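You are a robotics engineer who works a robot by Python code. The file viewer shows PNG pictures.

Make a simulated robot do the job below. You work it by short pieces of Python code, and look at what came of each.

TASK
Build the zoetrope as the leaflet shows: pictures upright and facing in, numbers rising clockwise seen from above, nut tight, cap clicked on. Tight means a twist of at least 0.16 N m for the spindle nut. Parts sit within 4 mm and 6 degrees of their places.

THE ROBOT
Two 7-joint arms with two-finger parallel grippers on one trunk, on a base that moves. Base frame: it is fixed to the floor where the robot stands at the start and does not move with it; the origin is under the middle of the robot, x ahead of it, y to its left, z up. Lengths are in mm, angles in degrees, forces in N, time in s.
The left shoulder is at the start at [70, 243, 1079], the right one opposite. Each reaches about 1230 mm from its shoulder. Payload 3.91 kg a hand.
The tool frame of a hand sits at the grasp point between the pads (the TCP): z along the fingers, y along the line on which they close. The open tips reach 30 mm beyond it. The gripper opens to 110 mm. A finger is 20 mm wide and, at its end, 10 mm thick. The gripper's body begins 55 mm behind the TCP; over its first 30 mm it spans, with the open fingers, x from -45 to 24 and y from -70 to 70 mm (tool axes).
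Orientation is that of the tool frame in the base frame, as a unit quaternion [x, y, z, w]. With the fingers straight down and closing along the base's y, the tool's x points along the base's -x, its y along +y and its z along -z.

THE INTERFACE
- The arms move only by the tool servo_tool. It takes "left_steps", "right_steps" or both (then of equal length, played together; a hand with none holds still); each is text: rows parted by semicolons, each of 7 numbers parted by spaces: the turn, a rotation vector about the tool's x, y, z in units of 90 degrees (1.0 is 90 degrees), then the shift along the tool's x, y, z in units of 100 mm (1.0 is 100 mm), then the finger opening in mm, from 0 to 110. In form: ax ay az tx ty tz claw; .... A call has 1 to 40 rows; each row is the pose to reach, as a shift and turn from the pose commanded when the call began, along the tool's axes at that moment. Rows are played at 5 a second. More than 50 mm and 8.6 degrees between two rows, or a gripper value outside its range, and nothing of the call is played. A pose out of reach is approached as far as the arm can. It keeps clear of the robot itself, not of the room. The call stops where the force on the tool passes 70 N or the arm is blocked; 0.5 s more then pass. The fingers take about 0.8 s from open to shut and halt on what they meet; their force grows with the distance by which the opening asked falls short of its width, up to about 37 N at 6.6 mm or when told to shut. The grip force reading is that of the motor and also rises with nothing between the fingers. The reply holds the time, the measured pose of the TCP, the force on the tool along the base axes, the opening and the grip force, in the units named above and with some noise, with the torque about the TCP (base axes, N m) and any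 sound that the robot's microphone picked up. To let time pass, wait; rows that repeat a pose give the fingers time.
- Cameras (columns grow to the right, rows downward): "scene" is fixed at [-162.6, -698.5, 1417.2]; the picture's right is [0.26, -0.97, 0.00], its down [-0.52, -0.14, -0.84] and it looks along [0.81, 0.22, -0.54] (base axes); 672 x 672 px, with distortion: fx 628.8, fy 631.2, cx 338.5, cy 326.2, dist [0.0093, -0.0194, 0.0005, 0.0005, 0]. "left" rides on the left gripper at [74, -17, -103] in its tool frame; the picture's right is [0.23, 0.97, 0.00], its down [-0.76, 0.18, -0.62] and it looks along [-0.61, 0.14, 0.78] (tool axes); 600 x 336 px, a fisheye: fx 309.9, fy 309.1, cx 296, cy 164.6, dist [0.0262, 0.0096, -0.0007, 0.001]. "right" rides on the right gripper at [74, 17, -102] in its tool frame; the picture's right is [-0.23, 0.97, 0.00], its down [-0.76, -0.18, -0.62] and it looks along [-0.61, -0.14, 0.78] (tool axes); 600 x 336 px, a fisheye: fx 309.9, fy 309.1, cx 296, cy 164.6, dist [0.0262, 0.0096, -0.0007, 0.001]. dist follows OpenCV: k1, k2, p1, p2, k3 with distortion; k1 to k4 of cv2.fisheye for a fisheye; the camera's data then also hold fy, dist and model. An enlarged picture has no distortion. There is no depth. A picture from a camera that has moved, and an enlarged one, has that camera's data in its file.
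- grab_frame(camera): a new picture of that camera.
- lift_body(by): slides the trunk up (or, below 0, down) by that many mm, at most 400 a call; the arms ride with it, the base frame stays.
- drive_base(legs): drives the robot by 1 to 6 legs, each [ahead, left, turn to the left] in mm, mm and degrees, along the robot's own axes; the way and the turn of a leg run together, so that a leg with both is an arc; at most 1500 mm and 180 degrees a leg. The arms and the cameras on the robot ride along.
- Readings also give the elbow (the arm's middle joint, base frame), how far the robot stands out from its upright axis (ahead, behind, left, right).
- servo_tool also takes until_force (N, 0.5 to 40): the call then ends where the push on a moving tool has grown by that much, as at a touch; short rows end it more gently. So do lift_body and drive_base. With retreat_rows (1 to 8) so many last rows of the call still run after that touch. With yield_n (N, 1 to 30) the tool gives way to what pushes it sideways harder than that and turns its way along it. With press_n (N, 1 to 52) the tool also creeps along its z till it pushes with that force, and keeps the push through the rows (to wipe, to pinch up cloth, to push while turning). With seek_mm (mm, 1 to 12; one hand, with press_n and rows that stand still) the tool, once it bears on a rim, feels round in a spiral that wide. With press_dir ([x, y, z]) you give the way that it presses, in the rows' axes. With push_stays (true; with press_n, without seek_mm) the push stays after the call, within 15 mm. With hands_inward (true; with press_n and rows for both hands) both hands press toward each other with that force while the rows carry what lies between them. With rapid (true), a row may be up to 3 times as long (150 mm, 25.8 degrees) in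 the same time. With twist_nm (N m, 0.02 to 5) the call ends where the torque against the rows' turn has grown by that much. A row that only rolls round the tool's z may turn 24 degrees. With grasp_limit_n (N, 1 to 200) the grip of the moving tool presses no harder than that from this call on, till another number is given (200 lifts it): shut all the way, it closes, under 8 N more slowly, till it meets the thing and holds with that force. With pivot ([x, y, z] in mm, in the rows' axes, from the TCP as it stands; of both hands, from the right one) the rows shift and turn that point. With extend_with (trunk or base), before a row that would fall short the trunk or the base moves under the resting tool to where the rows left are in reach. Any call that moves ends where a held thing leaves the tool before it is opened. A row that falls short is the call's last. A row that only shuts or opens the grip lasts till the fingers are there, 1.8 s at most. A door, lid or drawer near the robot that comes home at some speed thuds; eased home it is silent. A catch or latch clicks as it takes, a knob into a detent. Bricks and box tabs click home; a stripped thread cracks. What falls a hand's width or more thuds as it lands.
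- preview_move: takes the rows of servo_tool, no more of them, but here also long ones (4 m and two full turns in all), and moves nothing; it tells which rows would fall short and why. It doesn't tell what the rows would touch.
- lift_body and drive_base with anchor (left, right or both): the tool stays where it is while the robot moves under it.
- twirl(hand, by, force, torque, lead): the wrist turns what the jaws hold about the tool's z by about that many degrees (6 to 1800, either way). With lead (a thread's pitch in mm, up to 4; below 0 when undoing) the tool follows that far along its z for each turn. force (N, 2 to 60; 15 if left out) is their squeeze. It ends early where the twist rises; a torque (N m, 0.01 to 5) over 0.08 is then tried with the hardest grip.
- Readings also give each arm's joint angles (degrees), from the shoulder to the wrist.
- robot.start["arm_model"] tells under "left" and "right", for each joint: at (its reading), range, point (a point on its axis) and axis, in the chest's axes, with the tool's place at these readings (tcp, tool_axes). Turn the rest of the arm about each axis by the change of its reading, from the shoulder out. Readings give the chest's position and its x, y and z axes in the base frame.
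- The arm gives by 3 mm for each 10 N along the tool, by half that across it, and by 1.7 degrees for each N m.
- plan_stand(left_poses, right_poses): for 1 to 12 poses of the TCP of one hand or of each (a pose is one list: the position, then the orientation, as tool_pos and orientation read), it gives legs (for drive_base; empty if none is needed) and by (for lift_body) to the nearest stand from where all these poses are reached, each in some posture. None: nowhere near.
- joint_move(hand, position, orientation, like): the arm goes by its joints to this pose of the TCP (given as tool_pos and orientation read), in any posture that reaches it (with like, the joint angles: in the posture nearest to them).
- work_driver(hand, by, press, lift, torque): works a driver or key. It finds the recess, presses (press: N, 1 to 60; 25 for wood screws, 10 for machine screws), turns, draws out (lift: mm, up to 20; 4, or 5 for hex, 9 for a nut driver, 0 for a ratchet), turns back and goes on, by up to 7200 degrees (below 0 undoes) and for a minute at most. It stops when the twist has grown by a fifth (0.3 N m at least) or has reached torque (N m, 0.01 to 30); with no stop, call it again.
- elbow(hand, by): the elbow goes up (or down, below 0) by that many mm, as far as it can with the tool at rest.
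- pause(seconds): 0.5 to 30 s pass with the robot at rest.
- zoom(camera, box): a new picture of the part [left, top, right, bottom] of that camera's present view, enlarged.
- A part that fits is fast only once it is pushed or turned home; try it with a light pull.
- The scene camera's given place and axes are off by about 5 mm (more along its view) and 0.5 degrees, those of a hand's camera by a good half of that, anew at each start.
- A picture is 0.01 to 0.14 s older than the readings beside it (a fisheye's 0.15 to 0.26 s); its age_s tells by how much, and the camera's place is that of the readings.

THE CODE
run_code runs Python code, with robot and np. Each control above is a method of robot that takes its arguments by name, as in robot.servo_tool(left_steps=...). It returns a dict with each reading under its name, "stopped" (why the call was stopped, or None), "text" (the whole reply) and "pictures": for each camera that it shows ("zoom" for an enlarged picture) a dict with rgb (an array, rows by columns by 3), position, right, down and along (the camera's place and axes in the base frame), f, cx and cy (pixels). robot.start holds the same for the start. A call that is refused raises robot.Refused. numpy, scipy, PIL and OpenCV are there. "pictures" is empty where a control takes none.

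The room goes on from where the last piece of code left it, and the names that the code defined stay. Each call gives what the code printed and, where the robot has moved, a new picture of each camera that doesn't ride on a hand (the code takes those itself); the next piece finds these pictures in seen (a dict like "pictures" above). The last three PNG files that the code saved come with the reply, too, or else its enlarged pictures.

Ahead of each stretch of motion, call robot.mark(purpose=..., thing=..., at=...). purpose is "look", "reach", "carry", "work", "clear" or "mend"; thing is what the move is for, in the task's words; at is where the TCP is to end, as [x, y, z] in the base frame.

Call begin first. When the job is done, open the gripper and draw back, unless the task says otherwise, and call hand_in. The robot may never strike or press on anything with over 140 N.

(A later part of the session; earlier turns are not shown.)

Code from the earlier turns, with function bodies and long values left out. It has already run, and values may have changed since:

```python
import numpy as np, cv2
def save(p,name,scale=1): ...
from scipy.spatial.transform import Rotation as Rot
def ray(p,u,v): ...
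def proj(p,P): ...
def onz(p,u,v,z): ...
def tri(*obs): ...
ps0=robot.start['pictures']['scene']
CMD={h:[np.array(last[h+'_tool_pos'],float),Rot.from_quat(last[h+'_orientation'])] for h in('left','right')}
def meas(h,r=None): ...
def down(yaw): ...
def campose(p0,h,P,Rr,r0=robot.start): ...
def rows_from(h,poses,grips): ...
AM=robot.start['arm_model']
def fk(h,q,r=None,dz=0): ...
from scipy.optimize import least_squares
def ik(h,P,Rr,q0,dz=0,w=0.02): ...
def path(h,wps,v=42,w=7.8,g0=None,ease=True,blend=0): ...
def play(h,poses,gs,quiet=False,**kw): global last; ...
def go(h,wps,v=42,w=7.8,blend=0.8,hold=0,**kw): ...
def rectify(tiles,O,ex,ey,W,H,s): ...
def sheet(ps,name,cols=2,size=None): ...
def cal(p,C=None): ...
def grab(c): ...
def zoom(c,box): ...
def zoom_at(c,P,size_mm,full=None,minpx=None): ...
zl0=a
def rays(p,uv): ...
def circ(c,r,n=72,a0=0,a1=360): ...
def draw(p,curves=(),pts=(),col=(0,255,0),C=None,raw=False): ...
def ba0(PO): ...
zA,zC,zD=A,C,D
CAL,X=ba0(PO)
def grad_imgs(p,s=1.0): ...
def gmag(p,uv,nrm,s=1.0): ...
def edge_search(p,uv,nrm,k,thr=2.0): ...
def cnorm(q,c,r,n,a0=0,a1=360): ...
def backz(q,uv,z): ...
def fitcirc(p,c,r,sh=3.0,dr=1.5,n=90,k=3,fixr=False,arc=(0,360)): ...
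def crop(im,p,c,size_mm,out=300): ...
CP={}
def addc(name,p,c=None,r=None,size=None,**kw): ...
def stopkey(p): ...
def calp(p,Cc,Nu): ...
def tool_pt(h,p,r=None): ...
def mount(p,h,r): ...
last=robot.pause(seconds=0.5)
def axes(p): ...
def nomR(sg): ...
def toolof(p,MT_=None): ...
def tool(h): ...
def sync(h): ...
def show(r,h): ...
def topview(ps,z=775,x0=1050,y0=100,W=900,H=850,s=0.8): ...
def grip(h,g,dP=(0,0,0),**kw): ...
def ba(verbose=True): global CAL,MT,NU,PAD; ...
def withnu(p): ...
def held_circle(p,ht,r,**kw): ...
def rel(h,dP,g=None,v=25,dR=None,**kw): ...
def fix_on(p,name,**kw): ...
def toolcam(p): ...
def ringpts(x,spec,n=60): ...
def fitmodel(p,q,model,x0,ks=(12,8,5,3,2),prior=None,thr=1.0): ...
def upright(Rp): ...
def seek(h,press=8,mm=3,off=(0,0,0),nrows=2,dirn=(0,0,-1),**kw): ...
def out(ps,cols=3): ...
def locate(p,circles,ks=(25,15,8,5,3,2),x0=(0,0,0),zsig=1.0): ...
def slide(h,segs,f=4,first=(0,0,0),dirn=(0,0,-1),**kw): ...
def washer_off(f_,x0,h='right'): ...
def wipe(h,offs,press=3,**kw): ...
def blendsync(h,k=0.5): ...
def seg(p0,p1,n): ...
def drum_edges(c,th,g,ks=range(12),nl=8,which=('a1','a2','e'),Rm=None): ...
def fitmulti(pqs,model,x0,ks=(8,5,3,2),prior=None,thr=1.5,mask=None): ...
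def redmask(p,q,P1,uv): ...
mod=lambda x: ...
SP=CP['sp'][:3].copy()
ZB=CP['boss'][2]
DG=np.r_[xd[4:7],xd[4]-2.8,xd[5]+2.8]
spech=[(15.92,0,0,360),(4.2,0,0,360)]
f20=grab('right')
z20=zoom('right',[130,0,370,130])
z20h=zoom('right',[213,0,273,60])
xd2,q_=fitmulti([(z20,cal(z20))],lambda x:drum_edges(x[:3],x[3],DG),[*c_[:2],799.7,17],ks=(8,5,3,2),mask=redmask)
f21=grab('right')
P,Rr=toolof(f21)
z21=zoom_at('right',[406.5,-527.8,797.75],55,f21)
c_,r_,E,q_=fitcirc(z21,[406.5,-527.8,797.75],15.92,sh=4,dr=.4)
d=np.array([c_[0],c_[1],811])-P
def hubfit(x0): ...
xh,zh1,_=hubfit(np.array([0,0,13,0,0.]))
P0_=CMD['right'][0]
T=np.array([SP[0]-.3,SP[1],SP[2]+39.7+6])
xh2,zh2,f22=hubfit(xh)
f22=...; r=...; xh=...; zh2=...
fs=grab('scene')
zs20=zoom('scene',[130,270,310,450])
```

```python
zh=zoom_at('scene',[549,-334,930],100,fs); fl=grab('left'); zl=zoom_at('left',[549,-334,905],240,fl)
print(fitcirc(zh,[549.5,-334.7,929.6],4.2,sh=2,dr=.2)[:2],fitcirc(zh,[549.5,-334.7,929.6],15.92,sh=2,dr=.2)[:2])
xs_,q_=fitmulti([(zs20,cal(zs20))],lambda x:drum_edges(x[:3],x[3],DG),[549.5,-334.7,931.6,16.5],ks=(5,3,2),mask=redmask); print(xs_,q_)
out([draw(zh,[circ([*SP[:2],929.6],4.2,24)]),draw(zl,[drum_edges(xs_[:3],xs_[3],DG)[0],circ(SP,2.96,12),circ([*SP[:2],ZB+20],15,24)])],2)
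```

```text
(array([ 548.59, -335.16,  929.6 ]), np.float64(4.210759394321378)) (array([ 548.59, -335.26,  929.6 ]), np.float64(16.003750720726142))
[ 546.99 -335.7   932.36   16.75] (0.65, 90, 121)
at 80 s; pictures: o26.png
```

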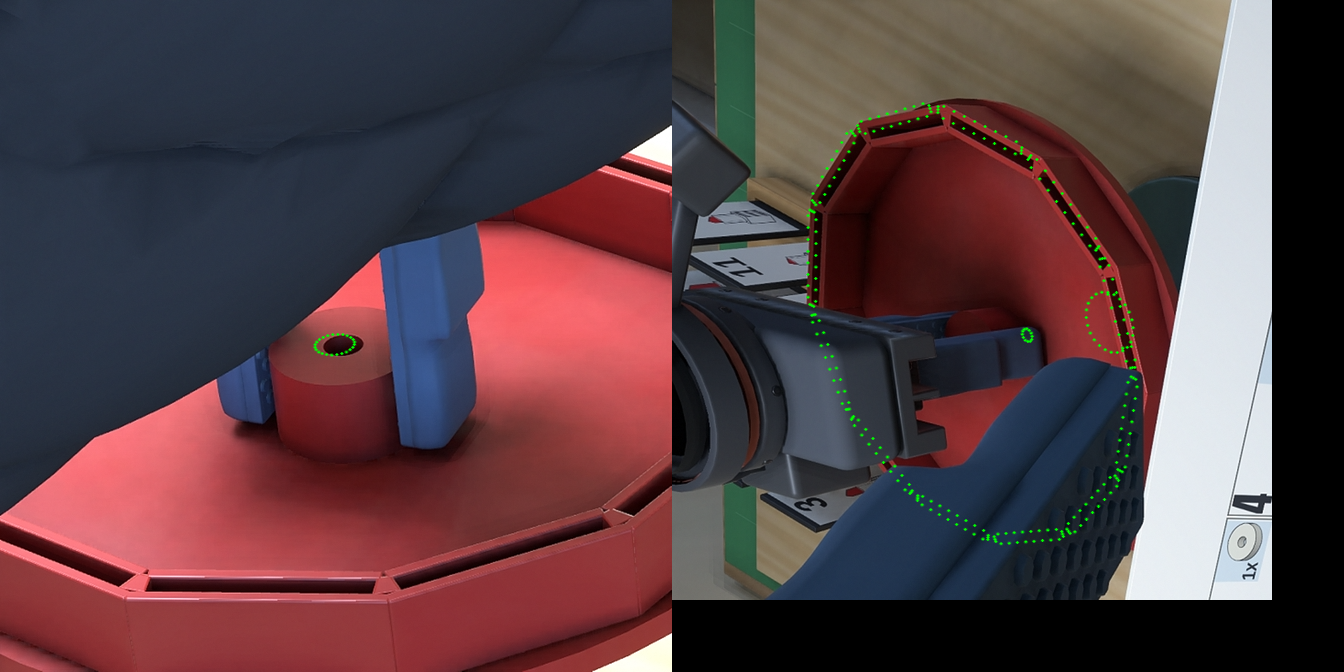

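```python
r=rel('right',[-0.6,1.7,-3.5],v=5)
zh=zoom_at('scene',[549,-334,930],100,fs); zz_=tool('right')[0][2]-13.2
print(r['right_tool_pos'],fitcirc(zh,[*SP[:2],zz_],4.2,sh=2.5,dr=.2)[:2])
r=seek('right',7,3); print(r['right_tool_pos'])
xh,zh2,f22=hubfit(xh)
out([zh2,zoom('scene',[130,270,310,450])],2)
```

```text
right t 80.9 pos [ 547.83 -333.38  940.22] err [ 0.36 -1.84  0.21] roterr [-0.03 -0.13  0.01] F [-0.6, 0.5, -2.1]  T [0.01, 0.01, 0.02] w 30.6 gf 36.9 stop None 
[549.6, -332.4, 938.8] (array([ 547.42, -333.23,  927.02]), np.float64(4.2124178658712745))
right t 92.8 pos [ 548.31 -331.02  881.49] err [  0.83   0.53 -58.51] roterr [0.05 0.33 0.04] F [-2.7, -0.6, 0.1] [-0.68, -0.91, 0.51] T [-0.02, 0.08, 0.01] w 30.6 gf 36.6 stop stopped in row 2 (right hand): it sank and bears again, or is held from two sides; the commanded pose is now the measured one ['stopped in row 2 (right hand): it sank and bears again, or is held from two sides; the commanded pose is now the measured one']
[548.7, -332.5, 880.1]
hub in tool [-0.4  -0.02 13.32  0.04 -0.01] (0.51, 79, 120)
at 93 s; pictures: scene, o27.png
```

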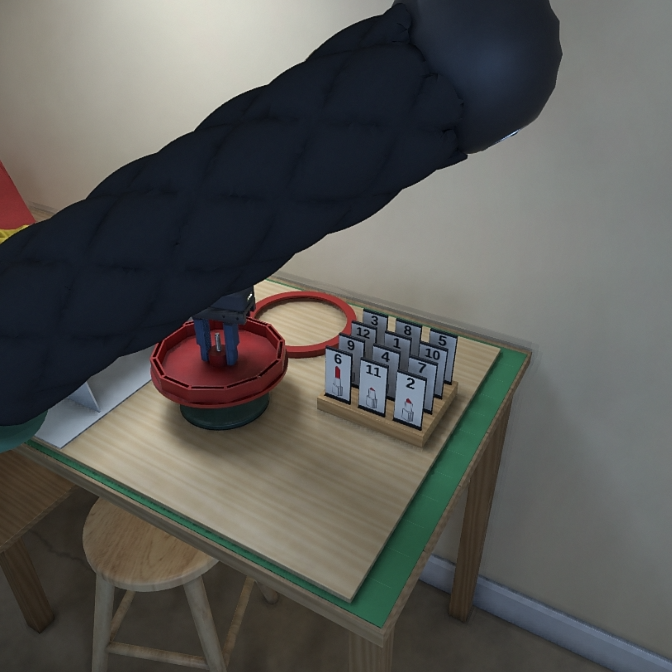

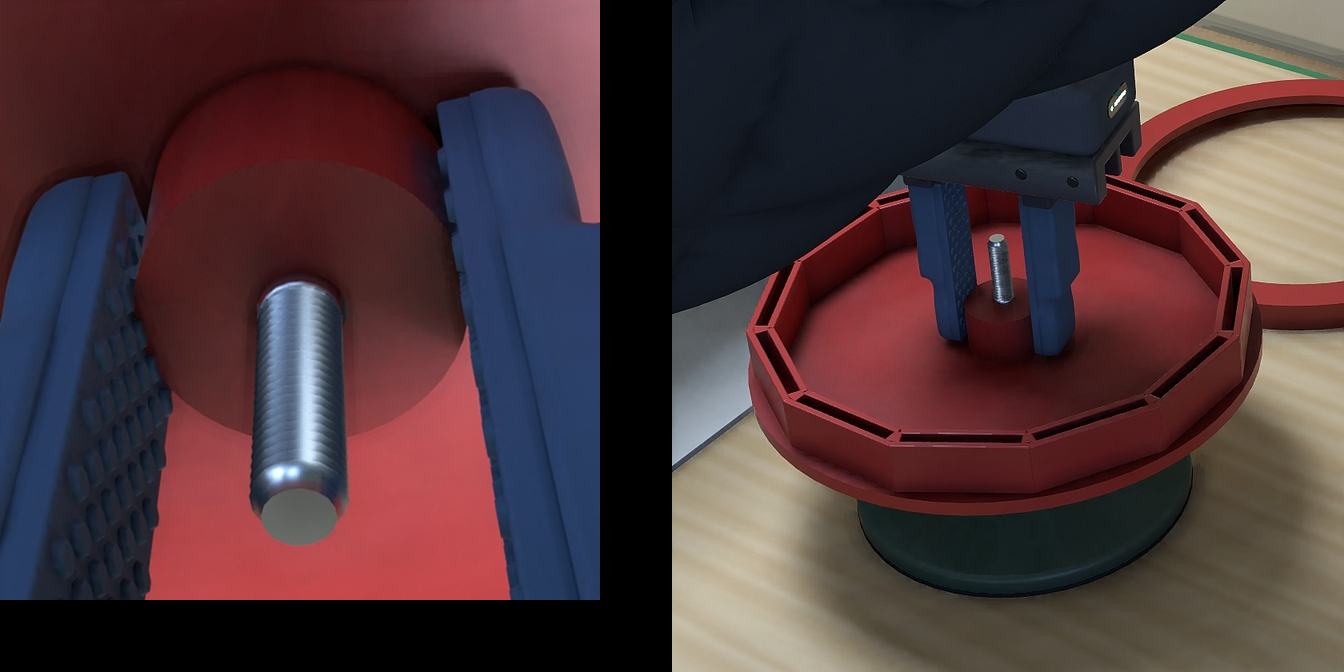

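```python
def lean(yaw,t):
    """fingers down with that yaw; the tool's top leans by t toward its camera side (+x)"""
    return down(yaw)*Rot.from_euler('y',-t,degrees=True)
print(lean(0,10).apply([0,0,1]),lean(0,10).apply([1,0,0]))
P0_,R0_=CMD['right']; CMD['right'][0]=np.array([548.0,-333.2,881.3]); P0_=CMD['right'][0]
robot.mark(purpose='clear',thing='drum',at=[548,-333,950])
po,gs=path('right',[(P0_+[0,0,70],R0_,48,25)],g0=46)
r=play('right',[(P0_,R0_)]+po,[46]+gs)
f23=grab('right'); z23=zoom_at('right',SP-[0,0,15],50,f23); zs23=zoom('scene',[130,290,310,470])
xs_,q_=fitmulti([(zs23,cal(zs23))],lambda x:drum_edges(x[:3],x[3],DG),[*SP[:2],870.5,16.7],ks=(6,4,3,2),mask=redmask); print(xs_,q_)
out([z23,zs23],2)
```

```text
[ 0.17  0.   -0.98] [-0.98  0.   -0.17]
right t 95.7 pos [ 548.83 -332.45  952.03] err [0.83 0.75 0.73] roterr [-0.14  0.01  0.09] F [0.4, -0.5, 0.2]  T [0.01, -0.02, 0.0] w 47.5 gf 0.0 stop None 
[ 547.78 -332.9   869.95   16.61] (0.66, 164, 216)
at 96 s; pictures: scene, o28.png
```

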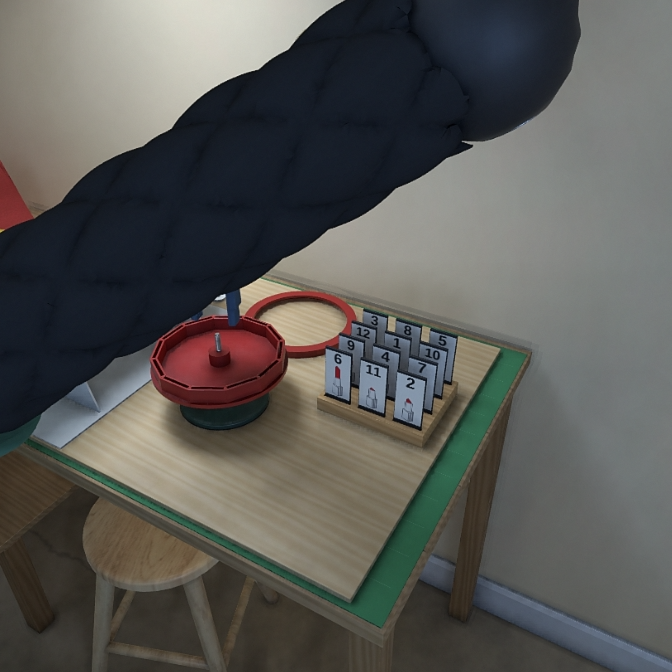

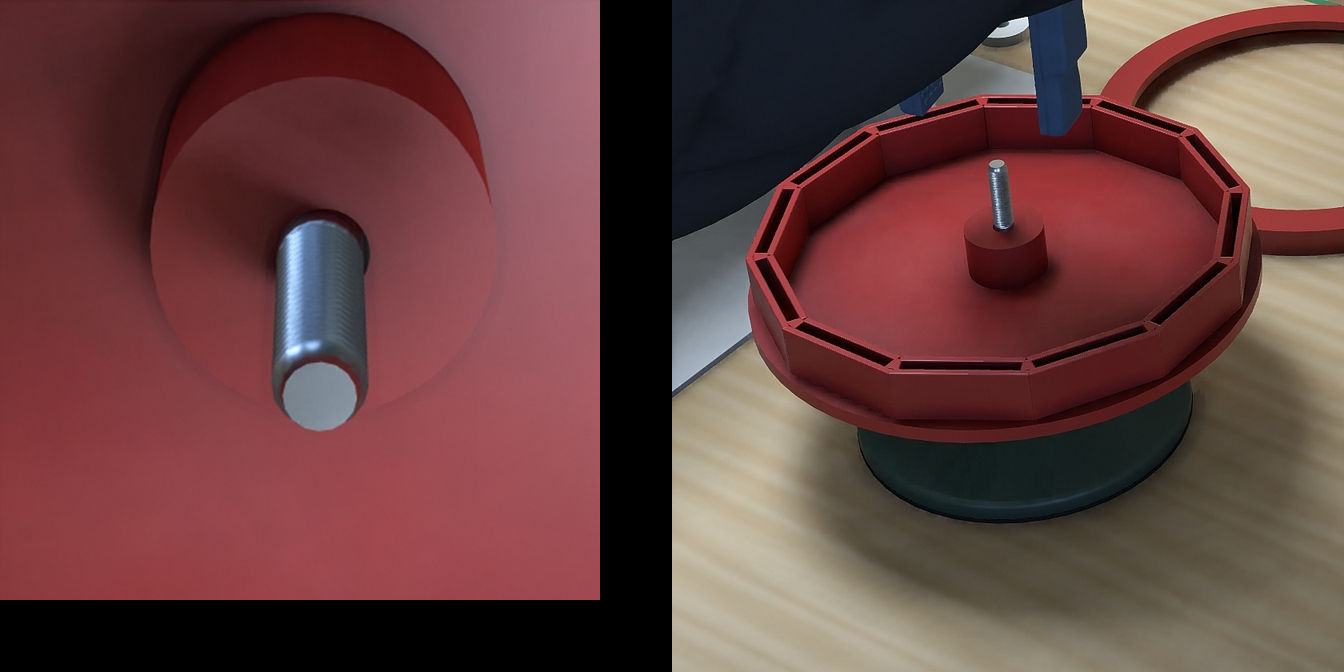

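```python
addc('sp',z23,sh=3,dr=.2)
CAPP=np.array([703.2,-644.2,790.])
Rc=lean(-14.6,-9)
robot.mark(purpose='reach',thing='cap',at=[703,-644,808])
blendsync('right',.5)
r=go('right',[([600,-420,975],down(-4),44),([722,-649,945],Rc,40)],blend=1); print(r['right_joint angles'],r['right_elbow'])
f24=grab('right'); z24=zoom_at('right',CAPP,45,f24)
fs=grab('scene'); ze=zoom('scene',[150,130,250,230])
out([f24,z24,ze])
e=np.array([-np.cos(np.radians(14.55)),np.sin(np.radians(14.55)),0]); n=np.array([e[1],-e[0],0])
o,d=ray(cal(ps0),206,178); t=((X['eb']-o)@e)/(d@e); c_tl=o+d*t; print('top corner',c_tl,(c_tl-X['eb'])@n)
o,d=ray(cal(zl0),441,352); c_bl=o+d*(775-o[2])/d[2]; print('bottom corner',c_bl,(c_bl-X['eb'])@e,(c_bl-X['eb'])@n)
o,d=ray(cal(zA),528,95); c_tr=o+d*(c_tl[2]-o[2])/d[2]; print('near top corner',c_tr,(c_tr-X['eb'])@e,(c_tr-X['eb'])@n)
for k in('w1','nut'): print(k,(CP[k][:3]-c_tl)@e,(CP[k][:3]-c_tl)@n)
```

```text
sp right [ 548.73 -332.05  897.81] 2.99 (0.022, 90)
right t 98.3 pos [ 722.39 -649.28  945.75] err [ 0.39 -0.28  0.75] roterr [-0.2  -0.01 -0.14] F [-0.6, -0.2, 0.5]  T [-0.01, -0.02, 0.0] w 40.5 gf 0.0 stop None 
[-36.3, 120.6, 19.0, 89.5, 119.6, -78.4, 23.5] [267.0, -703.2, 1290.9]
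top corner [ 801.31 -215.49 1035.42] 40.71647613331729
bottom corner [839.78 -65.74 775.  ] 0.3860705976937072 195.32759499495305
near top corner [ 395.96 -112.58 1035.42] 418.1957593419776 38.48906021752423
w1 -30.881552968338404 30.847900877311165
nut -70.0073174494612 132.60575224496205
at 98 s; pictures: scene, o29.png
```

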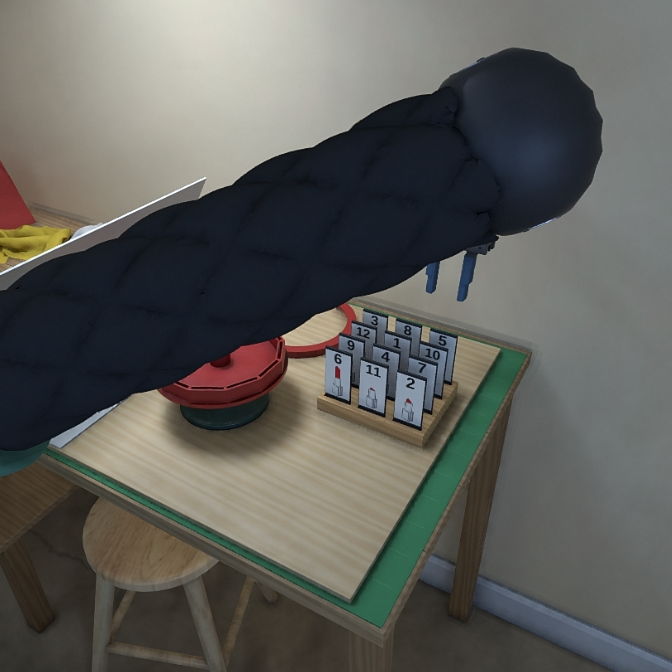

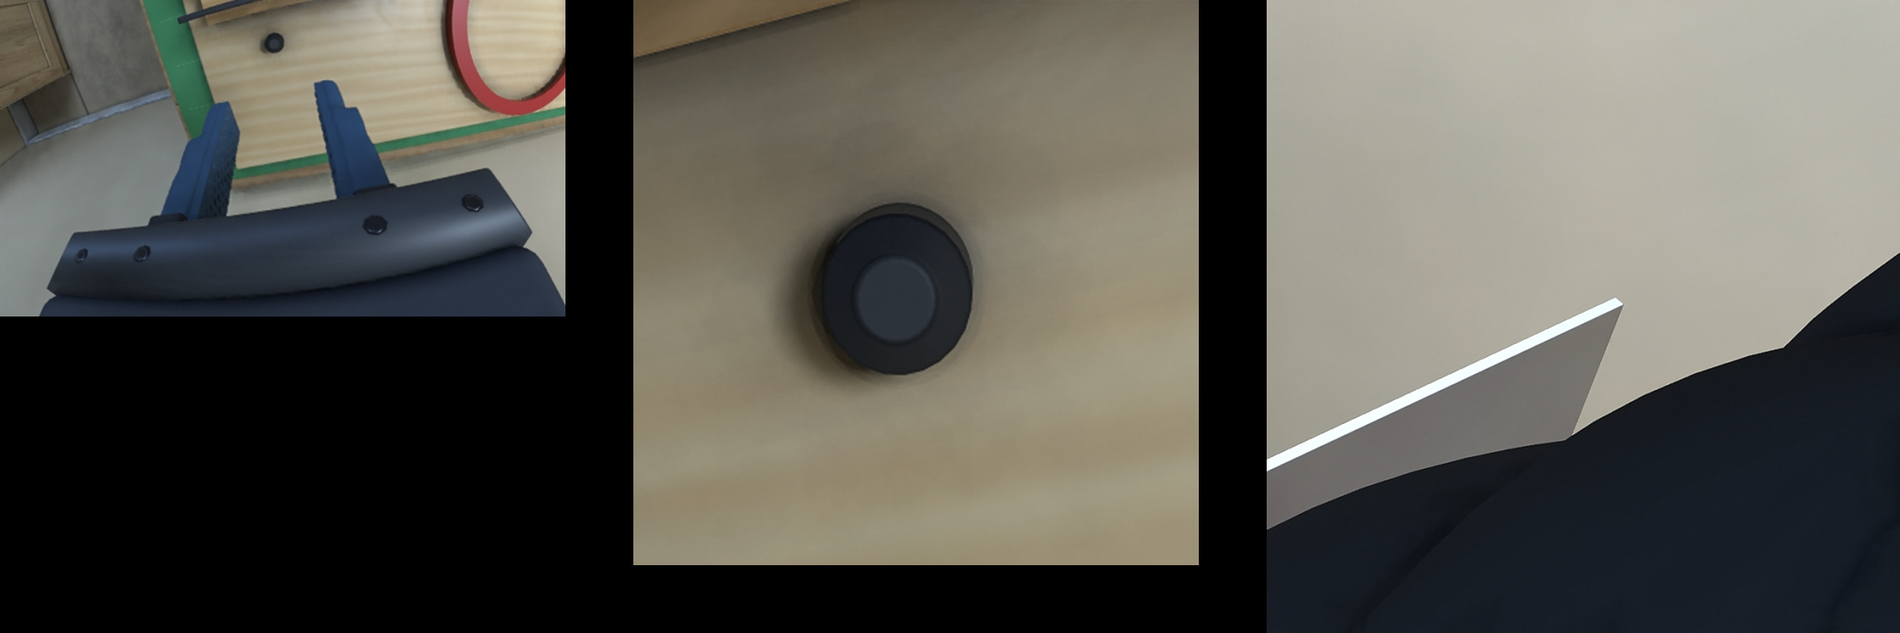

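```python
sv=np.linspace(0,1,85); tv=np.linspace(0,1,62)
EAS=np.array([c_tl+(c_bl-c_tl)*t+e*419*s for s in sv for t in tv])
def d_caps(pts_,a_,b_,r_):
    ab=b_-a_; t=np.clip((pts_-a_)@ab/(ab@ab),0,1); return (np.linalg.norm(pts_-a_-t[:,None]*ab,axis=1)-r_).min()
def d_box(pl,lo,hi):
    return np.linalg.norm(np.maximum(np.maximum(np.array(lo)-pl,pl-np.array(hi)),0),axis=1).min()
def clear(h,P,Rr,elb=None,pts_=None,w=44):
    pts_=EAS if pts_ is None else pts_; pl=Rr.inv().apply(pts_-P); sg=1 if h=='right' else -1; W=P+Rr.apply([0,0,-190])
    o=dict(fing=d_box(pl,[-10,-w/2-17,-55],[10,w/2+17,30]),body=d_box(pl,[-45,-70,-105],[24,70,-55]),cam=d_box(pl,[30,sg*17-28,-150],[102,sg*17+28,-85]),wrist=d_caps(pts_,P+Rr.apply([0,0,-125]),W,47))
    if elb is not None: o['fore']=d_caps(pts_,W,elb,50)
    return {k:round(float(v)) for k,v in o.items()}
def elbow_at(h,P,Rr,sw,dz=0):
    S=np.array([70,243 if h=='left' else -243,1079+dz]); W=P+Rr.apply([0,0,-190]); L1,L2=540,497; v=W-S; D_=np.linalg.norm(v); u=v/D_
    a_=(L1**2-L2**2+D_**2)/(2*D_); hh=np.sqrt(max(L1**2-a_**2,0)); o_=np.cross([0,0,1],u)*(1 if h=='left' else -1); o_/=np.linalg.norm(o_); up=np.cross(u,o_); up*=np.sign(up[2])
    return S+a_*u+hh*(np.cos(np.radians(sw))*o_+np.sin(np.radians(sw))*up)
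ZT=771.3
def w1pose(yaw,t,xo=5):
    Rr=lean(yaw,t); c=np.array([*CP['w1'][:2],ZT+3]); zc=30-(2.2-(9.65-xo)*np.sin(np.radians(t)))/np.cos(np.radians(t))
    return c-Rr.apply([xo,0,zc]),Rr
for yaw in(150,165.4,180):
  for t in(12,15,18):
    P,Rr=w1pose(yaw,t); print(yaw,t,P,[clear('left',P,Rr,elbow_at('left',P,Rr,sw))['fore'] for sw in(-30,0,30,60)],clear('left',P,Rr))
P=np.array([*CP['nut'][:2],805]); Rr=down(165.4); print('nut',[clear('left',P,Rr,elbow_at('left',P,Rr,sw))['fore'] for sw in(-30,0,30,60)],clear('left',P,Rr))
for Rr,z_ in((lean(165.4,15),900),(down(165.4),908)):
    P=np.array([*SP[:2],z_])-Rr.apply([5,0,0]); print('spindle',[(clear('left',P,Rr,elbow_at('left',P,Rr,sw))['fore'],elbow_at('left',P,Rr,sw).round()) for sw in(-15,0,15,30,60)],clear('left',P,Rr))
```

```text
150 12 [ 839.89 -193.93  803.45] [-19, -9, -6, -10] {'fing': 54, 'body': 17, 'cam': 93, 'wrist': 20}
150 15 [ 841.26 -194.72  803.58] [-18, -7, -3, -7] {'fing': 59, 'body': 21, 'cam': 99, 'wrist': 28}
150 18 [ 842.64 -195.52  803.61] [-18, -5, -1, -6] {'fing': 63, 'body': 26, 'cam': 105, 'wrist': 36}
165.4 12 [ 840.   -193.66  803.45] [-11, -2, 1, -2] {'fing': 45, 'body': 0, 'cam': 80, 'wrist': 18}
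165.4 15 [ 841.53 -194.06  803.58] [-8, 3, 6, 2] {'fing': 49, 'body': 5, 'cam': 86, 'wrist': 26}
165.4 18 [ 843.08 -194.46  803.61] [-5, 7, 10, 6] {'fing': 52, 'body': 10, 'cam': 92, 'wrist': 33}
180 12 [ 840.03 -193.39  803.45] [-5, 4, 6, 4] {'fing': 39, 'body': 0, 'cam': 67, 'wrist': 15}
180 15 [ 841.62 -193.39  803.58] [1, 11, 13, 10] {'fing': 41, 'body': 0, 'cam': 72, 'wrist': 22}
180 18 [ 843.22 -193.39  803.61] [5, 16, 20, 16] {'fing': 43, 'body': 0, 'cam': 77, 'wrist': 29}
nut [65, 67, 67, 67] {'fing': 60, 'body': 25, 'cam': 105, 'wrist': 45}
spindle [(-35, array([594., 144., 995.])), (-2, array([ 602.,  152., 1082.])), (30, array([ 593.,  145., 1170.])), (58, array([ 568.,  123., 1251.])), (102, array([ 474.,   42., 1375.]))] {'fing': 159, 'body': 110, 'cam': 133, 'wrist': 131}
spindle [(-25, array([596., 152., 996.])), (9, array([ 604.,  161., 1089.])), (42, array([ 593.,  155., 1182.])), (71, array([ 564.,  134., 1269.])), (113, array([ 460.,   53., 1401.]))] {'fing': 156, 'body': 110, 'cam': 133, 'wrist': 131}
at 98 s; pictures: none, as the robot has not moved
```

```python
pl_=np.array([X['eb']+e*s+n*l+[0,0,0] for s in np.linspace(0,419,85) for l in np.linspace(0,195,40)])
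rib=np.array([X['eb']+e*s+n*(10+ (185-0)*a_+ (75)*b_)+[0,0,190*b_] for s in(95,325) for a_ in np.linspace(0,1,30) for b_ in np.linspace(0,1,30) if a_+b_<=1])
EAS2=np.vstack([EAS,rib,pl_])
def w1pose(yaw,t,xo=5):
    Rr=lean(yaw,t); c=np.array([*CP['w1'][:2],ZT+3]); ta=abs(t); zc=30-(2.2-(9.65-xo)*np.sin(np.radians(ta)))/np.cos(np.radians(ta))
    return c-Rr.apply([xo*np.sign(t),0,zc]),Rr
def clear(h,P,Rr,elb=None,pts_=None,w=42):
    pts_=EAS2 if pts_ is None else pts_; pl=Rr.inv().apply(pts_-P); sg=1 if h=='right' else -1; W=P+Rr.apply([0,0,-190])
    o=dict(fing=min(d_box(pl,[-10,-w/2-10,0],[10,w/2+10,30]),d_box(pl,[-10,-w/2-17,-55],[10,w/2+17,8])),body=d_box(pl,[-45,-70,-105],[24,70,-55]),cam=d_box(pl,[30,sg*17-28,-150],[102,sg*17+28,-85]),wrist=d_caps(pts_,P+Rr.apply([0,0,-125]),W,47))
    if elb is not None: o['fore']=d_caps(pts_,W,elb,50)
    return {k:round(float(v)) for k,v in o.items()}
for h in('left','right'):
  for t in(12,16,20,25,-16,-20,-25):
    best=[]
    for yaw in range(-180,180,10):
        P,Rr=w1pose(yaw,t); c_=clear(h,P,Rr,elbow_at(h,P,Rr,30)); best.append((min(c_['fing']*4,c_['body']+5,c_['cam'],c_['wrist'],c_['fore']),yaw,c_,[clear(h,P,Rr,elbow_at(h,P,Rr,sw))['fore'] for sw in(-20,0,50)]))
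    best.sort(key=lambda b:-b[0]); print(h,t,best[0])
```

```text
left 12 (5, -180, {'fing': 9, 'body': 0, 'cam': 67, 'wrist': 15, 'fore': 6}, [-1, 4, 5])
left 16 (6, 170, {'fing': 14, 'body': 1, 'cam': 84, 'wrist': 27, 'fore': 10}, [1, 7, 9])
left 20 (13, 170, {'fing': 15, 'body': 8, 'cam': 91, 'wrist': 37, 'fore': 16}, [5, 13, 14])
left 25 (21, 170, {'fing': 16, 'body': 16, 'cam': 100, 'wrist': 49, 'fore': 21}, [9, 17, 19])
left -16 (7, 10, {'fing': 5, 'body': 2, 'cam': 9, 'wrist': 20, 'fore': 20}, [12, 17, 18])
left -20 (6, 10, {'fing': 6, 'body': 6, 'cam': 6, 'wrist': 29, 'fore': 29}, [20, 26, 27])
left -25 (8, 20, {'fing': 6, 'body': 3, 'cam': 8, 'wrist': 34, 'fore': 44}, [35, 41, 43])
right 12 (4, 110, {'fing': 1, 'body': 27, 'cam': 88, 'wrist': 13, 'fore': 4}, [9, 8, -5])
right 16 (15, 140, {'fing': 5, 'body': 31, 'cam': 108, 'wrist': 32, 'fore': 15}, [25, 24, 3])
right 20 (24, 140, {'fing': 6, 'body': 38, 'cam': 116, 'wrist': 42, 'fore': 27}, [39, 38, 15])
right 25 (36, 150, {'fing': 11, 'body': 38, 'cam': 122, 'wrist': 55, 'fore': 36}, [51, 49, 22])
right -16 (0, -110, {'fing': 0, 'body': 39, 'cam': 21, 'wrist': 6, 'fore': 3}, [3, 3, 2])
right -20 (4, -130, {'fing': 1, 'body': 26, 'cam': 21, 'wrist': 8, 'fore': 5}, [5, 5, 5])
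right -25 (8, -140, {'fing': 2, 'body': 19, 'cam': 19, 'wrist': 19, 'fore': 16}, [16, 16, 16])
at 98 s; pictures: none, as the robot has not moved
```

```python
zw_=zoom('scene',[400,520,550,670]); zw2=zoom('scene',[450,300,550,400]); zw3=zoom('right',[60,100,220,200]); 
out([zw_,zw2,zw3])
```

```text
at 98 s; pictures: o30.png
```

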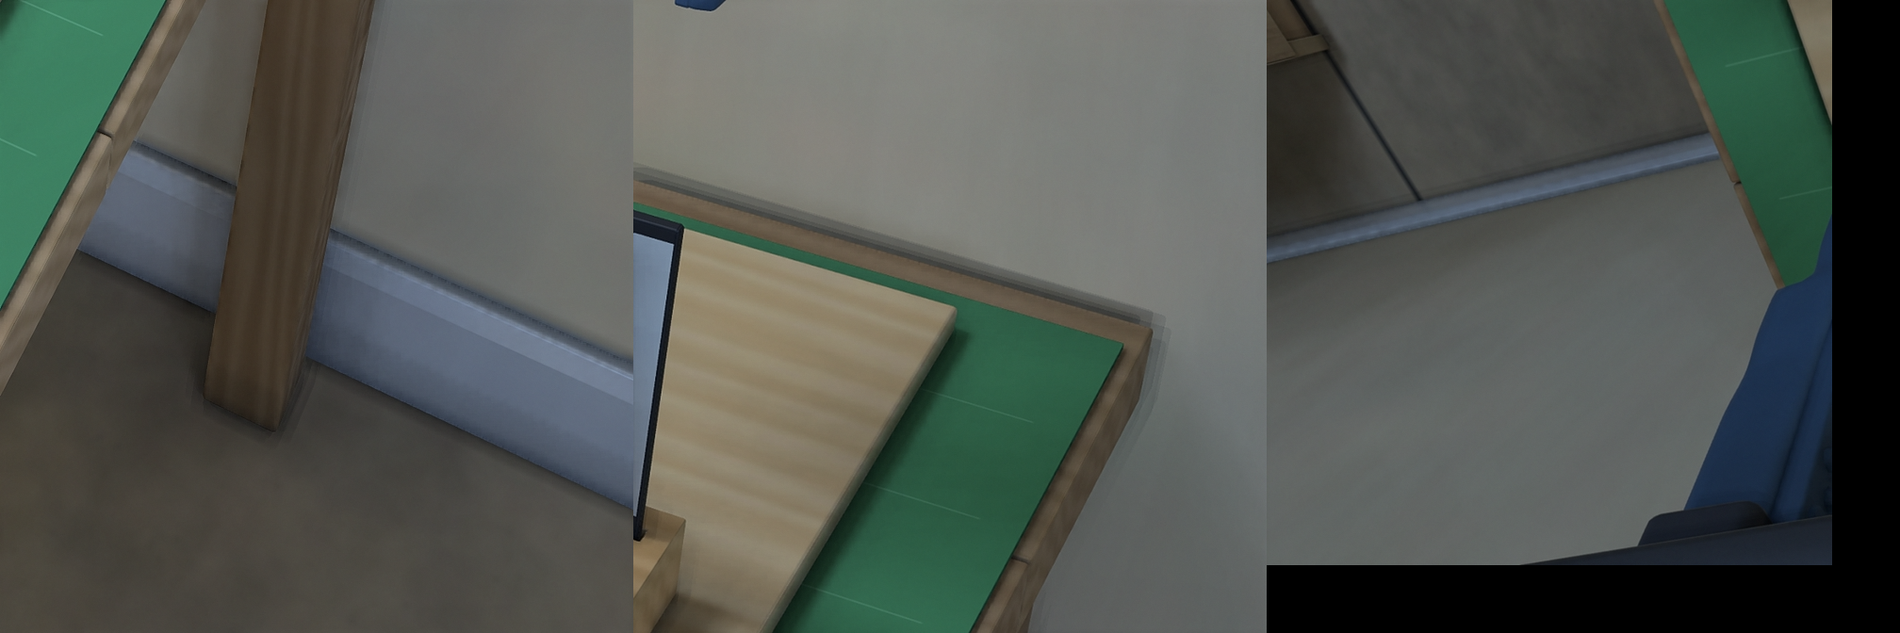

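```python
k=672/633
for nm,p,u,v,z_ in(('skirt',zw_,310*k,357*k,0),('skirt',zw_,630*k,506*k,0),('skirt',zw_,80*k,250*k,0),('skirt r',zw3,(1420-1267)*k,200*k,0),('leg',zw_,275*k,431*k,0),('table corner',zw2,(1152-633)*k,328*k,760),('table edge',zw2,2,181*k,760)):
    W=onz(cal(p),u,v,z_); print(nm,W,'s',round((W-c_tl)@e,1))
WALL=np.array([c_tl+e*(-205)+n*l+[0,0,z_-c_tl[2]] for l in np.arange(-300,400,6) for z_ in np.arange(770,1200,6)])
for h in('left','right'):
  for t in(16,20,24,28):
    best=[]
    for yaw in range(100,220,10):
        P,Rr=w1pose(yaw,t,7); c_=clear(h,P,Rr,elbow_at(h,P,Rr,20)); cw=min(clear(h,P,Rr,None,WALL).values()); best.append((min(c_['fing']*4,c_['body']+5,c_['cam'],c_['wrist'],c_['fore'],cw),yaw,c_,cw,[clear(h,P,Rr,elbow_at(h,P,Rr,sw))['fore'] for sw in(-20,0,40)]))
    best.sort(key=lambda b:-b[0]); print(h,t,best[0])
P=np.array([*CP['nut'][:2],805])
for yaw in range(-90,300,15):
    Rr=down(yaw); print(yaw,clear('left',P,Rr,elbow_at('left',P,Rr,20)),min(clear('left',P,Rr,None,WALL).values()))
```

```text
skirt [ 829.81 -789.87    0.  ] s -171.9
skirt [ 783.8  -968.49    0.  ] s -172.2
skirt [ 865.84 -649.79    0.  ] s -171.6
skirt r [  621.04 -1598.61     0.  ] s -173.0
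leg [ 778.14 -774.37    0.  ] s -118.0
table corner [ 828.49 -804.01  760.  ] s -174.2
table edge [ 867.03 -654.05  760.  ] s -173.8
left 16 (5, 170, {'fing': 12, 'body': 0, 'cam': 82, 'wrist': 25, 'fore': 9}, 33, [0, 6, 9])
left 20 (11, 170, {'fing': 13, 'body': 6, 'cam': 89, 'wrist': 35, 'fore': 15}, 23, [4, 12, 15])
left 24 (15, 170, {'fing': 14, 'body': 12, 'cam': 96, 'wrist': 45, 'fore': 19}, 15, [8, 15, 19])
left 28 (9, 180, {'fing': 11, 'body': 7, 'cam': 92, 'wrist': 50, 'fore': 32}, 9, [20, 28, 32])
right 16 (16, 140, {'fing': 4, 'body': 29, 'cam': 106, 'wrist': 30, 'fore': 18}, 43, [24, 22, 8])
right 20 (26, 150, {'fing': 8, 'body': 27, 'cam': 111, 'wrist': 39, 'fore': 26}, 26, [34, 33, 15])
right 24 (24, 140, {'fing': 6, 'body': 42, 'cam': 119, 'wrist': 51, 'fore': 43}, 26, [51, 49, 32])
right 28 (24, 130, {'fing': 6, 'body': 54, 'cam': 111, 'wrist': 62, 'fore': 60}, 31, [67, 66, 50])
-90 {'fing': 31, 'body': 5, 'cam': 58, 'wrist': 45, 'fore': 67} 56
-75 {'fing': 32, 'body': 5, 'cam': 46, 'wrist': 45, 'fore': 67} 52
-60 {'fing': 36, 'body': 4, 'cam': 35, 'wrist': 45, 'fore': 67} 54
-45 {'fing': 42, 'body': 14, 'cam': 27, 'wrist': 45, 'fore': 67} 61
-30 {'fing': 51, 'body': 29, 'cam': 16, 'wrist': 45, 'fore': 67} 73
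-15 {'fing': 60, 'body': 46, 'cam': 2, 'wrist': 45, 'fore': 67} 88
0 {'fing': 53, 'body': 51, 'cam': 0, 'wrist': 45, 'fore': 67} 74
15 {'fing': 46, 'body': 49, 'cam': 0, 'wrist': 45, 'fore': 67} 61
30 {'fing': 38, 'body': 43, 'cam': 0, 'wrist': 45, 'fore': 67} 54
45 {'fing': 33, 'body': 32, 'cam': 9, 'wrist': 45, 'fore': 67} 52
60 {'fing': 31, 'body': 19, 'cam': 34, 'wrist': 45, 'fore': 67} 56
75 {'fing': 32, 'body': 5, 'cam': 58, 'wrist': 45, 'fore': 67} 65
90 {'fing': 31, 'body': 5, 'cam': 68, 'wrist': 45, 'fore': 67} 61
105 {'fing': 32, 'body': 5, 'cam': 77, 'wrist': 45, 'fore': 67} 46
120 {'fing': 36, 'body': 0, 'cam': 85, 'wrist': 45, 'fore': 67} 31
135 {'fing': 42, 'body': 0, 'cam': 92, 'wrist': 45, 'fore': 67} 24
150 {'fing': 51, 'body': 8, 'cam': 99, 'wrist': 45, 'fore': 67} 25
165 {'fing': 60, 'body': 25, 'cam': 105, 'wrist': 45, 'fore': 67} 33
180 {'fing': 53, 'body': 30, 'cam': 109, 'wrist': 45, 'fore': 67} 34
195 {'fing': 46, 'body': 29, 'cam': 109, 'wrist': 45, 'fore': 67} 41
210 {'fing': 38, 'body': 23, 'cam': 104, 'wrist': 45, 'fore': 67} 55
225 {'fing': 33, 'body': 14, 'cam': 94, 'wrist': 45, 'fore': 67} 63
240 {'fing': 31, 'body': 1, 'cam': 83, 'wrist': 45, 'fore': 67} 61
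255 {'fing': 32, 'body': 0, 'cam': 71, 'wrist': 45, 'fore': 67} 65
270 {'fing': 31, 'body': 5, 'cam': 58, 'wrist': 45, 'fore': 67} 56
285 {'fing': 32, 'body': 5, 'cam': 46, 'wrist': 45, 'fore': 67} 52
at 98 s; pictures: none, as the robot has not moved
```

```python
WALL=WALL+e*18
def swivel(h,r):
    P,Rr=meas(h,r); E_=np.array(r[h+'_elbow']); sws=np.arange(-60,100,1.); d_=[np.linalg.norm(elbow_at(h,P,Rr,s_)-E_) for s_ in sws]; return sws[np.argmin(d_)],round(min(d_))
print(swivel('right',last),swivel('left',last))
Pg,Rg=w1pose(130,24,7); ax=Rg.apply([0,0,1]); print(Pg,clear('right',Pg,Rg,elbow_at('right',Pg,Rg,40),w=38),clear('right',Pg,Rg,None,WALL))
Ph=Pg+np.array([0,0,38])-ax*0+np.array([-2,-14,0])
blendsync('right',.5)
wps=[([745,-560,955],lean(20,0),40),([815,-330,900],lean(110,20),40),(Ph,Rg,38,25)]
po,gs=path('right',wps,blend=1.5)
print(len(po),robot.preview_move(right_steps=rows_from('right',po,gs))['text'])
CARDS=np.array([X['c2r']+np.array([.968,-.251,0])*a_+n*b_+[0,0,-c_] for a_ in np.linspace(0,124,25) for b_ in np.linspace(0,159,32) for c_ in(0,20,40)])
for P,Rr in po[::2]+[po[-1]]: print(P.round(),min(clear('right',P,Rr,elbow_at('right',P,Rr,45)).values()),min(clear('right',P,Rr,None,WALL).values()),min(clear('right',P,Rr,None,CARDS).values()))
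```

```text
(np.float64(32.0), 17) (np.float64(-14.0), 7)
[ 842.36 -197.45  803.43] {'fing': 5, 'body': 48, 'cam': 111, 'wrist': 51, 'fore': 37} {'fing': 104, 'body': 59, 'cam': 20, 'wrist': 42}
24 right hand would fall short: row 24 (row 24: joint 1, 2 at its end (1 is at the shoulder); short by 6.0 mm and 1.0 degrees; another posture of the arm reaches the last pose; with extend_with the robot looks for a place from which the rows are in reach)
[ 724. -643.  946.] 364 115 51
[ 733. -607.  950.] 322 121 49
[ 743. -570.  953.] 276 115 48
[ 754. -532.  948.] 241 82 48
[ 765. -494.  939.] 214 69 64
[ 777. -456.  930.] 192 68 92
[ 788. -418.  921.] 174 71 102
[ 800. -380.  912.] 148 62 104
[ 811. -342.  902.] 117 56 130
[ 821. -301.  886.] 89 43 166
[ 830. -259.  865.] 62 31 209
[ 839. -218.  845.] 42 20 249
[ 840. -211.  841.] 39 18 256
at 98 s; pictures: scene
```

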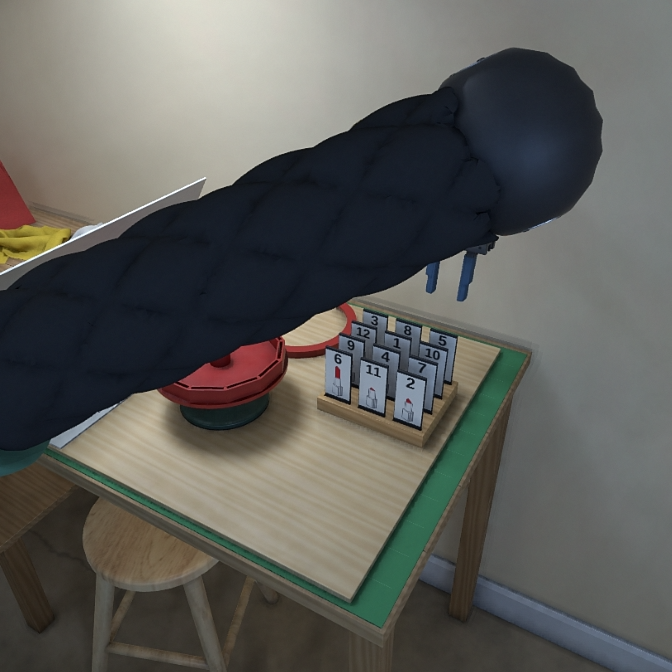

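```python
def ik_sw(h,P,Rr,sw,q0):
    rg=np.array(AM[h]['range']); E_=elbow_at(h,P,Rr,sw)
    def f(q):
        p,r_,js=fk(h,q); return np.r_[p-P,(r_*Rr.inv()).as_rotvec(degrees=True)*5,0.05*(js[3]-E_)]
    s=least_squares(f,np.clip(q0,rg[:,0]+1,rg[:,1]-1),bounds=(rg[:,0],rg[:,1])); return s.x,np.linalg.norm(s.fun[:6])
qn=np.array(last['right_joint angles'])
Pm=np.array([790,-400,1000.]); Rm_=lean(100,15)
for P,Rr in((Pm,Rm_),(Pg,Rg),(np.array([548,-333,900.]),lean(60,24)),(np.array([548,-333,900.]),down(0)),(np.array([703,-644,808.]),Rc),(np.array([460,-350,900.]),down(0))):
    for sw in(0,20):
        q,er=ik_sw('right',P,Rr,sw,[100,45,-100,90,100,-80,0]); print(P.round(),sw,q.round(),round(er,2),fk('right',q)[2][3].round())
qm,er=ik_sw('right',Pm,Rm_,5,[100,45,-100,90,100,-80,-60])
for t in np.linspace(0,1,11):
    P,Rr,js=fk('right',qn+(qm-qn)*t); print(P.round(),np.degrees(np.arccos(-Rr.apply([0,0,1])[2])).round(),js[3].round(),min(clear('right',P,Rr,js[3]).values()),min(clear('right',P,Rr,None,WALL).values()),min(clear('right',P,Rr,js[3],CARDS).values()))
```

```text
[ 790. -400. 1000.] 0 [101.  61. -94.  94. 110. -89. -66.] 0.01 [ 364. -692. 1135.]
[ 790. -400. 1000.] 20 [ 126.   55. -129.   94.  124.  -76.  -73.] 0.01 [ 354. -667. 1254.]
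[ 842. -197.  803.] 0 [ 83.  41. -90.  83. 109. -84. -90.] 0.01 [ 501. -565. 1025.]
[ 842. -197.  803.] 20 [  99.   38. -115.   83.  125.  -72.  -96.] 0.01 [ 514. -546. 1132.]
[ 548. -333.  900.] 0 [ 86.  83. -86. 135.  93. -66.  -9.] 0.02 [ 174. -772. 1076.]
[ 548. -333.  900.] 20 [ 142.   78. -147.  135.   97.  -55.  -10.] 0.35 [ 179. -763. 1168.]
[ 548. -333.  900.] 0 [ 91.  73. -90. 133.  91. -90.  60.] 0.02 [ 265. -746. 1085.]
[ 548. -333.  900.] 20 [ 136.   65. -142.  133.   98.  -72.   58.] 0.02 [ 267. -718. 1242.]
[ 703. -644.  808.] 0 [ 72.  75. -77.  91.  90. -94.  30.] 0.01 [ 243. -751. 1035.]
[ 703. -644.  808.] 20 [ 117.   71. -135.   91.  104.  -79.   29.] 0.01 [ 264. -741. 1151.]
[ 460. -350.  900.] 0 [ 93.  82. -91. 143.  91. -90.  61.] 0.03 [ 186. -769. 1086.]
[ 460. -350.  900.] 20 [ 144.   75. -147.  143.   94.  -78.   61.] 0.37 [ 187. -757. 1189.]
[ 717. -645.  953.] 8.0 [ 268. -698. 1291.] 367 121 52
[ 659. -723.  970.] 7.0 [ 190. -729. 1280.] 460 216 60
[ 610. -770.  957.] 10.0 [ 129. -753. 1243.] 519 290 81
[ 583. -783.  923.] 15.0 [  93. -770. 1190.] 540 329 85
[ 583. -765.  883.] 21.0 [  86. -779. 1132.] 514 333 64
[ 608. -722.  852.] 26.0 [ 106. -780. 1080.] 461 307 16
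[ 649. -659.  841.] 29.0 [ 149. -775. 1044.] 392 242 0
[ 696. -586.  853.] 30.0 [ 207. -762. 1033.] 319 144 0
[ 739. -513.  887.] 28.0 [ 269. -743. 1050.] 257 81 14
[ 771. -449.  937.] 23.0 [ 324. -719. 1096.] 216 70 90
[ 790. -400. 1000.] 15.0 [ 360. -690. 1165.] 153 67 155
at 98 s; pictures: none, as the robot has not moved
```

```python
res=[]
for Pa in([650,-640,1030],[600,-640,1030],[560,-620,1030]):
  for Pb in([700,-480,1030],[640,-520,1030],[760,-420,1030]):
    for swb in(5,15):
        Ra=lean(10,0); Rb=lean(70,10)
        qa,e1=ik_sw('right',np.array(Pa,float),Ra,25,qn); qb,e2=ik_sw('right',np.array(Pb,float),Rb,swb,[110,55,-110,100,110,-80,-30])
        tr=[fk('right',qa+(qb-qa)*t) for t in np.linspace(0,1,15)]; Ps=np.array([t[0] for t in tr]); ab=np.array(Pb)-Pa
        dev=max(d_caps(p[None],np.array(Pa,float),np.array(Pb,float),0) for p in Ps)
        print(Pa,Pb,swb,qa.round(),qb.round(),round(e1+e2,1),'sink',round(1030-Ps[:,2].min()),'dev',round(dev))
```

```text
[650, -640, 1030] [700, -480, 1030] 5 [-14. 116.   7. 101. 114. -78.   3.] [ 126.   71. -119.  106.  108.  -85.  -39.] 0.0 sink 110 dev 132
[650, -640, 1030] [700, -480, 1030] 15 [-14. 116.   7. 101. 114. -78.   3.] [ 143.   66. -141.  106.  115.  -77.  -42.] 0.0 sink 138 dev 143
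[650, -640, 1030] [640, -520, 1030] 5 [-14. 116.   7. 101. 114. -78.   3.] [ 147.   77. -139.  111.  109.  -85.  -41.] 0.0 sink 106 dev 146
[650, -640, 1030] [640, -520, 1030] 15 [-14. 116.   7. 101. 114. -78.   3.] [ 153.   75. -147.  111.  111.  -82.  -42.] 0.2 sink 116 dev 148
[650, -640, 1030] [760, -420, 1030] 5 [-14. 116.   7. 101. 114. -78.   3.] [ 115.   64. -108.  100.  107.  -85.  -35.] 0.0 sink 126 dev 127
[650, -640, 1030] [760, -420, 1030] 15 [-14. 116.   7. 101. 114. -78.   3.] [ 129.   60. -127.  100.  114.  -77.  -38.] 0.0 sink 148 dev 149
[600, -640, 1030] [700, -480, 1030] 5 [ -2. 116.  -4. 107. 114. -77.   4.] [ 126.   71. -119.  106.  108.  -85.  -39.] 0.0 sink 109 dev 109
[600, -640, 1030] [700, -480, 1030] 15 [ -2. 116.  -4. 107. 114. -77.   4.] [ 143.   66. -141.  106.  115.  -77.  -42.] 0.0 sink 134 dev 136
[600, -640, 1030] [640, -520, 1030] 5 [ -2. 116.  -4. 107. 114. -77.   4.] [ 147.   77. -139.  111.  109.  -85.  -41.] 0.0 sink 106 dev 114
[600, -640, 1030] [640, -520, 1030] 15 [ -2. 116.  -4. 107. 114. -77.   4.] [ 153.   75. -147.  111.  111.  -82.  -42.] 0.2 sink 115 dev 120
[600, -640, 1030] [760, -420, 1030] 5 [ -2. 116.  -4. 107. 114. -77.   4.] [ 115.   64. -108.  100.  107.  -85.  -35.] 0.0 sink 121 dev 121
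[600, -640, 1030] [760, -420, 1030] 15 [ -2. 116.  -4. 107. 114. -77.   4.] [ 129.   60. -127.  100.  114.  -77.  -38.] 0.0 sink 142 dev 142
[560, -620, 1030] [700, -480, 1030] 5 [  6. 117. -11. 113. 114. -76.   6.] [ 126.   71. -119.  106.  108.  -85.  -39.] 0.0 sink 104 dev 104
[560, -620, 1030] [700, -480, 1030] 15 [  6. 117. -11. 113. 114. -76.   6.] [ 143.   66. -141.  106.  115.  -77.  -42.] 0.0 sink 129 dev 129
[560, -620, 1030] [640, -520, 1030] 5 [  6. 117. -11. 113. 114. -76.   6.] [ 147.   77. -139.  111.  109.  -85.  -41.] 0.0 sink 103 dev 103
[560, -620, 1030] [640, -520, 1030] 15 [  6. 117. -11. 113. 114. -76.   6.] [ 153.   75. -147.  111.  111.  -82.  -42.] 0.2 sink 111 dev 112
[560, -620, 1030] [760, -420, 1030] 5 [  6. 117. -11. 113. 114. -76.   6.] [ 115.   64. -108.  100.  107.  -85.  -35.] 0.0 sink 114 dev 116
[560, -620, 1030] [760, -420, 1030] 15 [  6. 117. -11. 113. 114. -76.   6.] [ 129.   60. -127.  100.  114.  -77.  -38.] 0.0 sink 134 dev 135
at 98 s; pictures: none, as the robot has not moved
```

```python
robot.mark(purpose='reach',thing='second washer',at=Pg.round().tolist())
r=go('right',[([690,-625,1015],lean(10,0),38)])
Pb=np.array([745,-440,1015.]); Rb=lean(85,14)
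qb,e2=ik_sw('right',Pb,Rb,0,[110,55,-110,100,110,-80,-30]); print(qb.round())
try:
    r=robot.joint_move(hand='right',position=Pb.tolist(),orientation=Rb.as_quat().tolist(),like=qb.round(1).tolist()); last=r; CMD['right']=[Pb,Rb]; show(r,'right'); print(r['text'])
except robot.Refused as ex: print('refused',ex)
```

```text
right t 100.2 pos [ 688.16 -623.75 1013.49] err [-1.84  1.25 -1.51] roterr [ 0.05 -0.12 -0.07] F [0.2, 0.1, 0.1]  T [-0.03, 0.02, 0.0] w 38.5 gf 0.1 stop None 
[106.  67. -98. 100. 108. -87. -52.]
right t 109.1 pos [ 743.2  -440.16 1017.98] err [-1.8  -0.16  2.98] roterr [ 0.26 -0.25 -0.34] F [-0.7, -0.4, -0.7]  T [-0.02, 0.02, -0.01] w 38.5 gf 0.0 stop None 
time_s: 109.1
left_tool_pos: [466.7, 101.3, 1257.2]
left_orientation: [0.069, 0.972, -0.207, -0.086]
left_wrist_force: [-0.5, 0.2, -0.4]
left_torque: [-0.01, 0.01, -0.03]
left_width: 110.0
left_grip_force: 0.1
left_joint angles: [104.0, 46.8, -59.1, 123.9, -44.5, 93.2, -97.0]
left_elbow: [446.7, 613.2, 1190.2]
right_tool_pos: [744.4, -439.1, 1015.7]
right_orientation: [-0.669, 0.733, 0.082, 0.092]
right_wrist_force: [-0.7, -0.4, -0.7]
right_torque: [-0.02, 0.02, -0.01]
right_width: 38.5
right_grip_force: 0.0
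right_joint angles: [102.6, 68.1, -91.9, 101.7, 107.1, -89.0, -50.0]
right_elbow: [301.3, -729.6, 1127.9]
trunk travel left (down, up): [-525.0, 415.0]
robot x, y, heading: [0.6, -0.4, -0.1]
stands out: [801.0, 270.0, 706.0, 815.0]
chest position: [8.9, -0.7, 1076.8]
chest axes: [[1.0, 0.0, -0.0083], [0.0, 1.0, 0.0017], [0.0083, -0.0017, 1.0]]
at 109 s; pictures: scene
```

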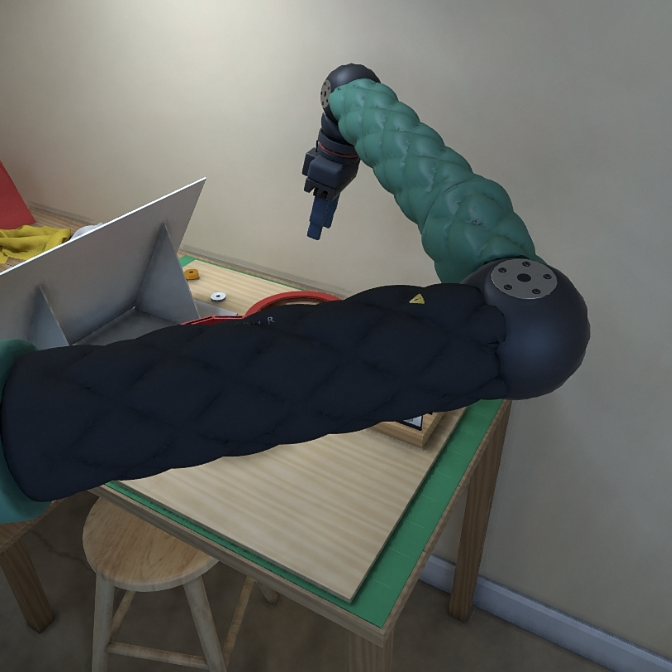

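```python
blendsync('right',.5)
Ph=Pg+np.array([-3,-12,36])
wps=[([815,-300,910],lean(118,22),40),(Ph,Rg,40,22)]
po,gs=path('right',wps,blend=1.5)
print(len(po),robot.preview_move(right_steps=rows_from('right',po+[(Pg,Rg)],gs+[40]))['text'])
r=play('right',po,gs); print(r['right_joint angles'],r['right_elbow'])
f25=grab('right'); P,Rr=toolof(f25); print(clear('right',P,Rr,np.array(r['right_elbow'])))
z25=zoom_at('right',CP['w1'][:3],60,f25)
c_,r_,E,q_=fitcirc(z25,CP['w1'][:3],15,sh=5,dr=.4); print(c_,r_,q_,CP['w1'])
out([f25,z25,zoom('scene',[130,130,330,330])])
```

```text
12 every row is in reach
right t 112.0 pos [ 837.94 -207.54  840.18] err [-1.42  1.91  0.75] roterr [-0.04  0.02  0.24] F [0.3, -0.6, -0.2]  T [-0.02, -0.02, -0.02] w 39.5 gf 0.1 stop None 
[87.7, 42.8, -92.8, 86.1, 112.2, -84.4, -89.0] [487.8, -581.8, 1063.2]
{'fing': 36, 'body': 40, 'cam': 117, 'wrist': 44, 'fore': 45}
[ 839.18 -189.68  777.28] 14.999116844649931 (0.044, 86) [ 838.95 -193.39  777.28   15.01]
at 112 s; pictures: scene, o31.png
```

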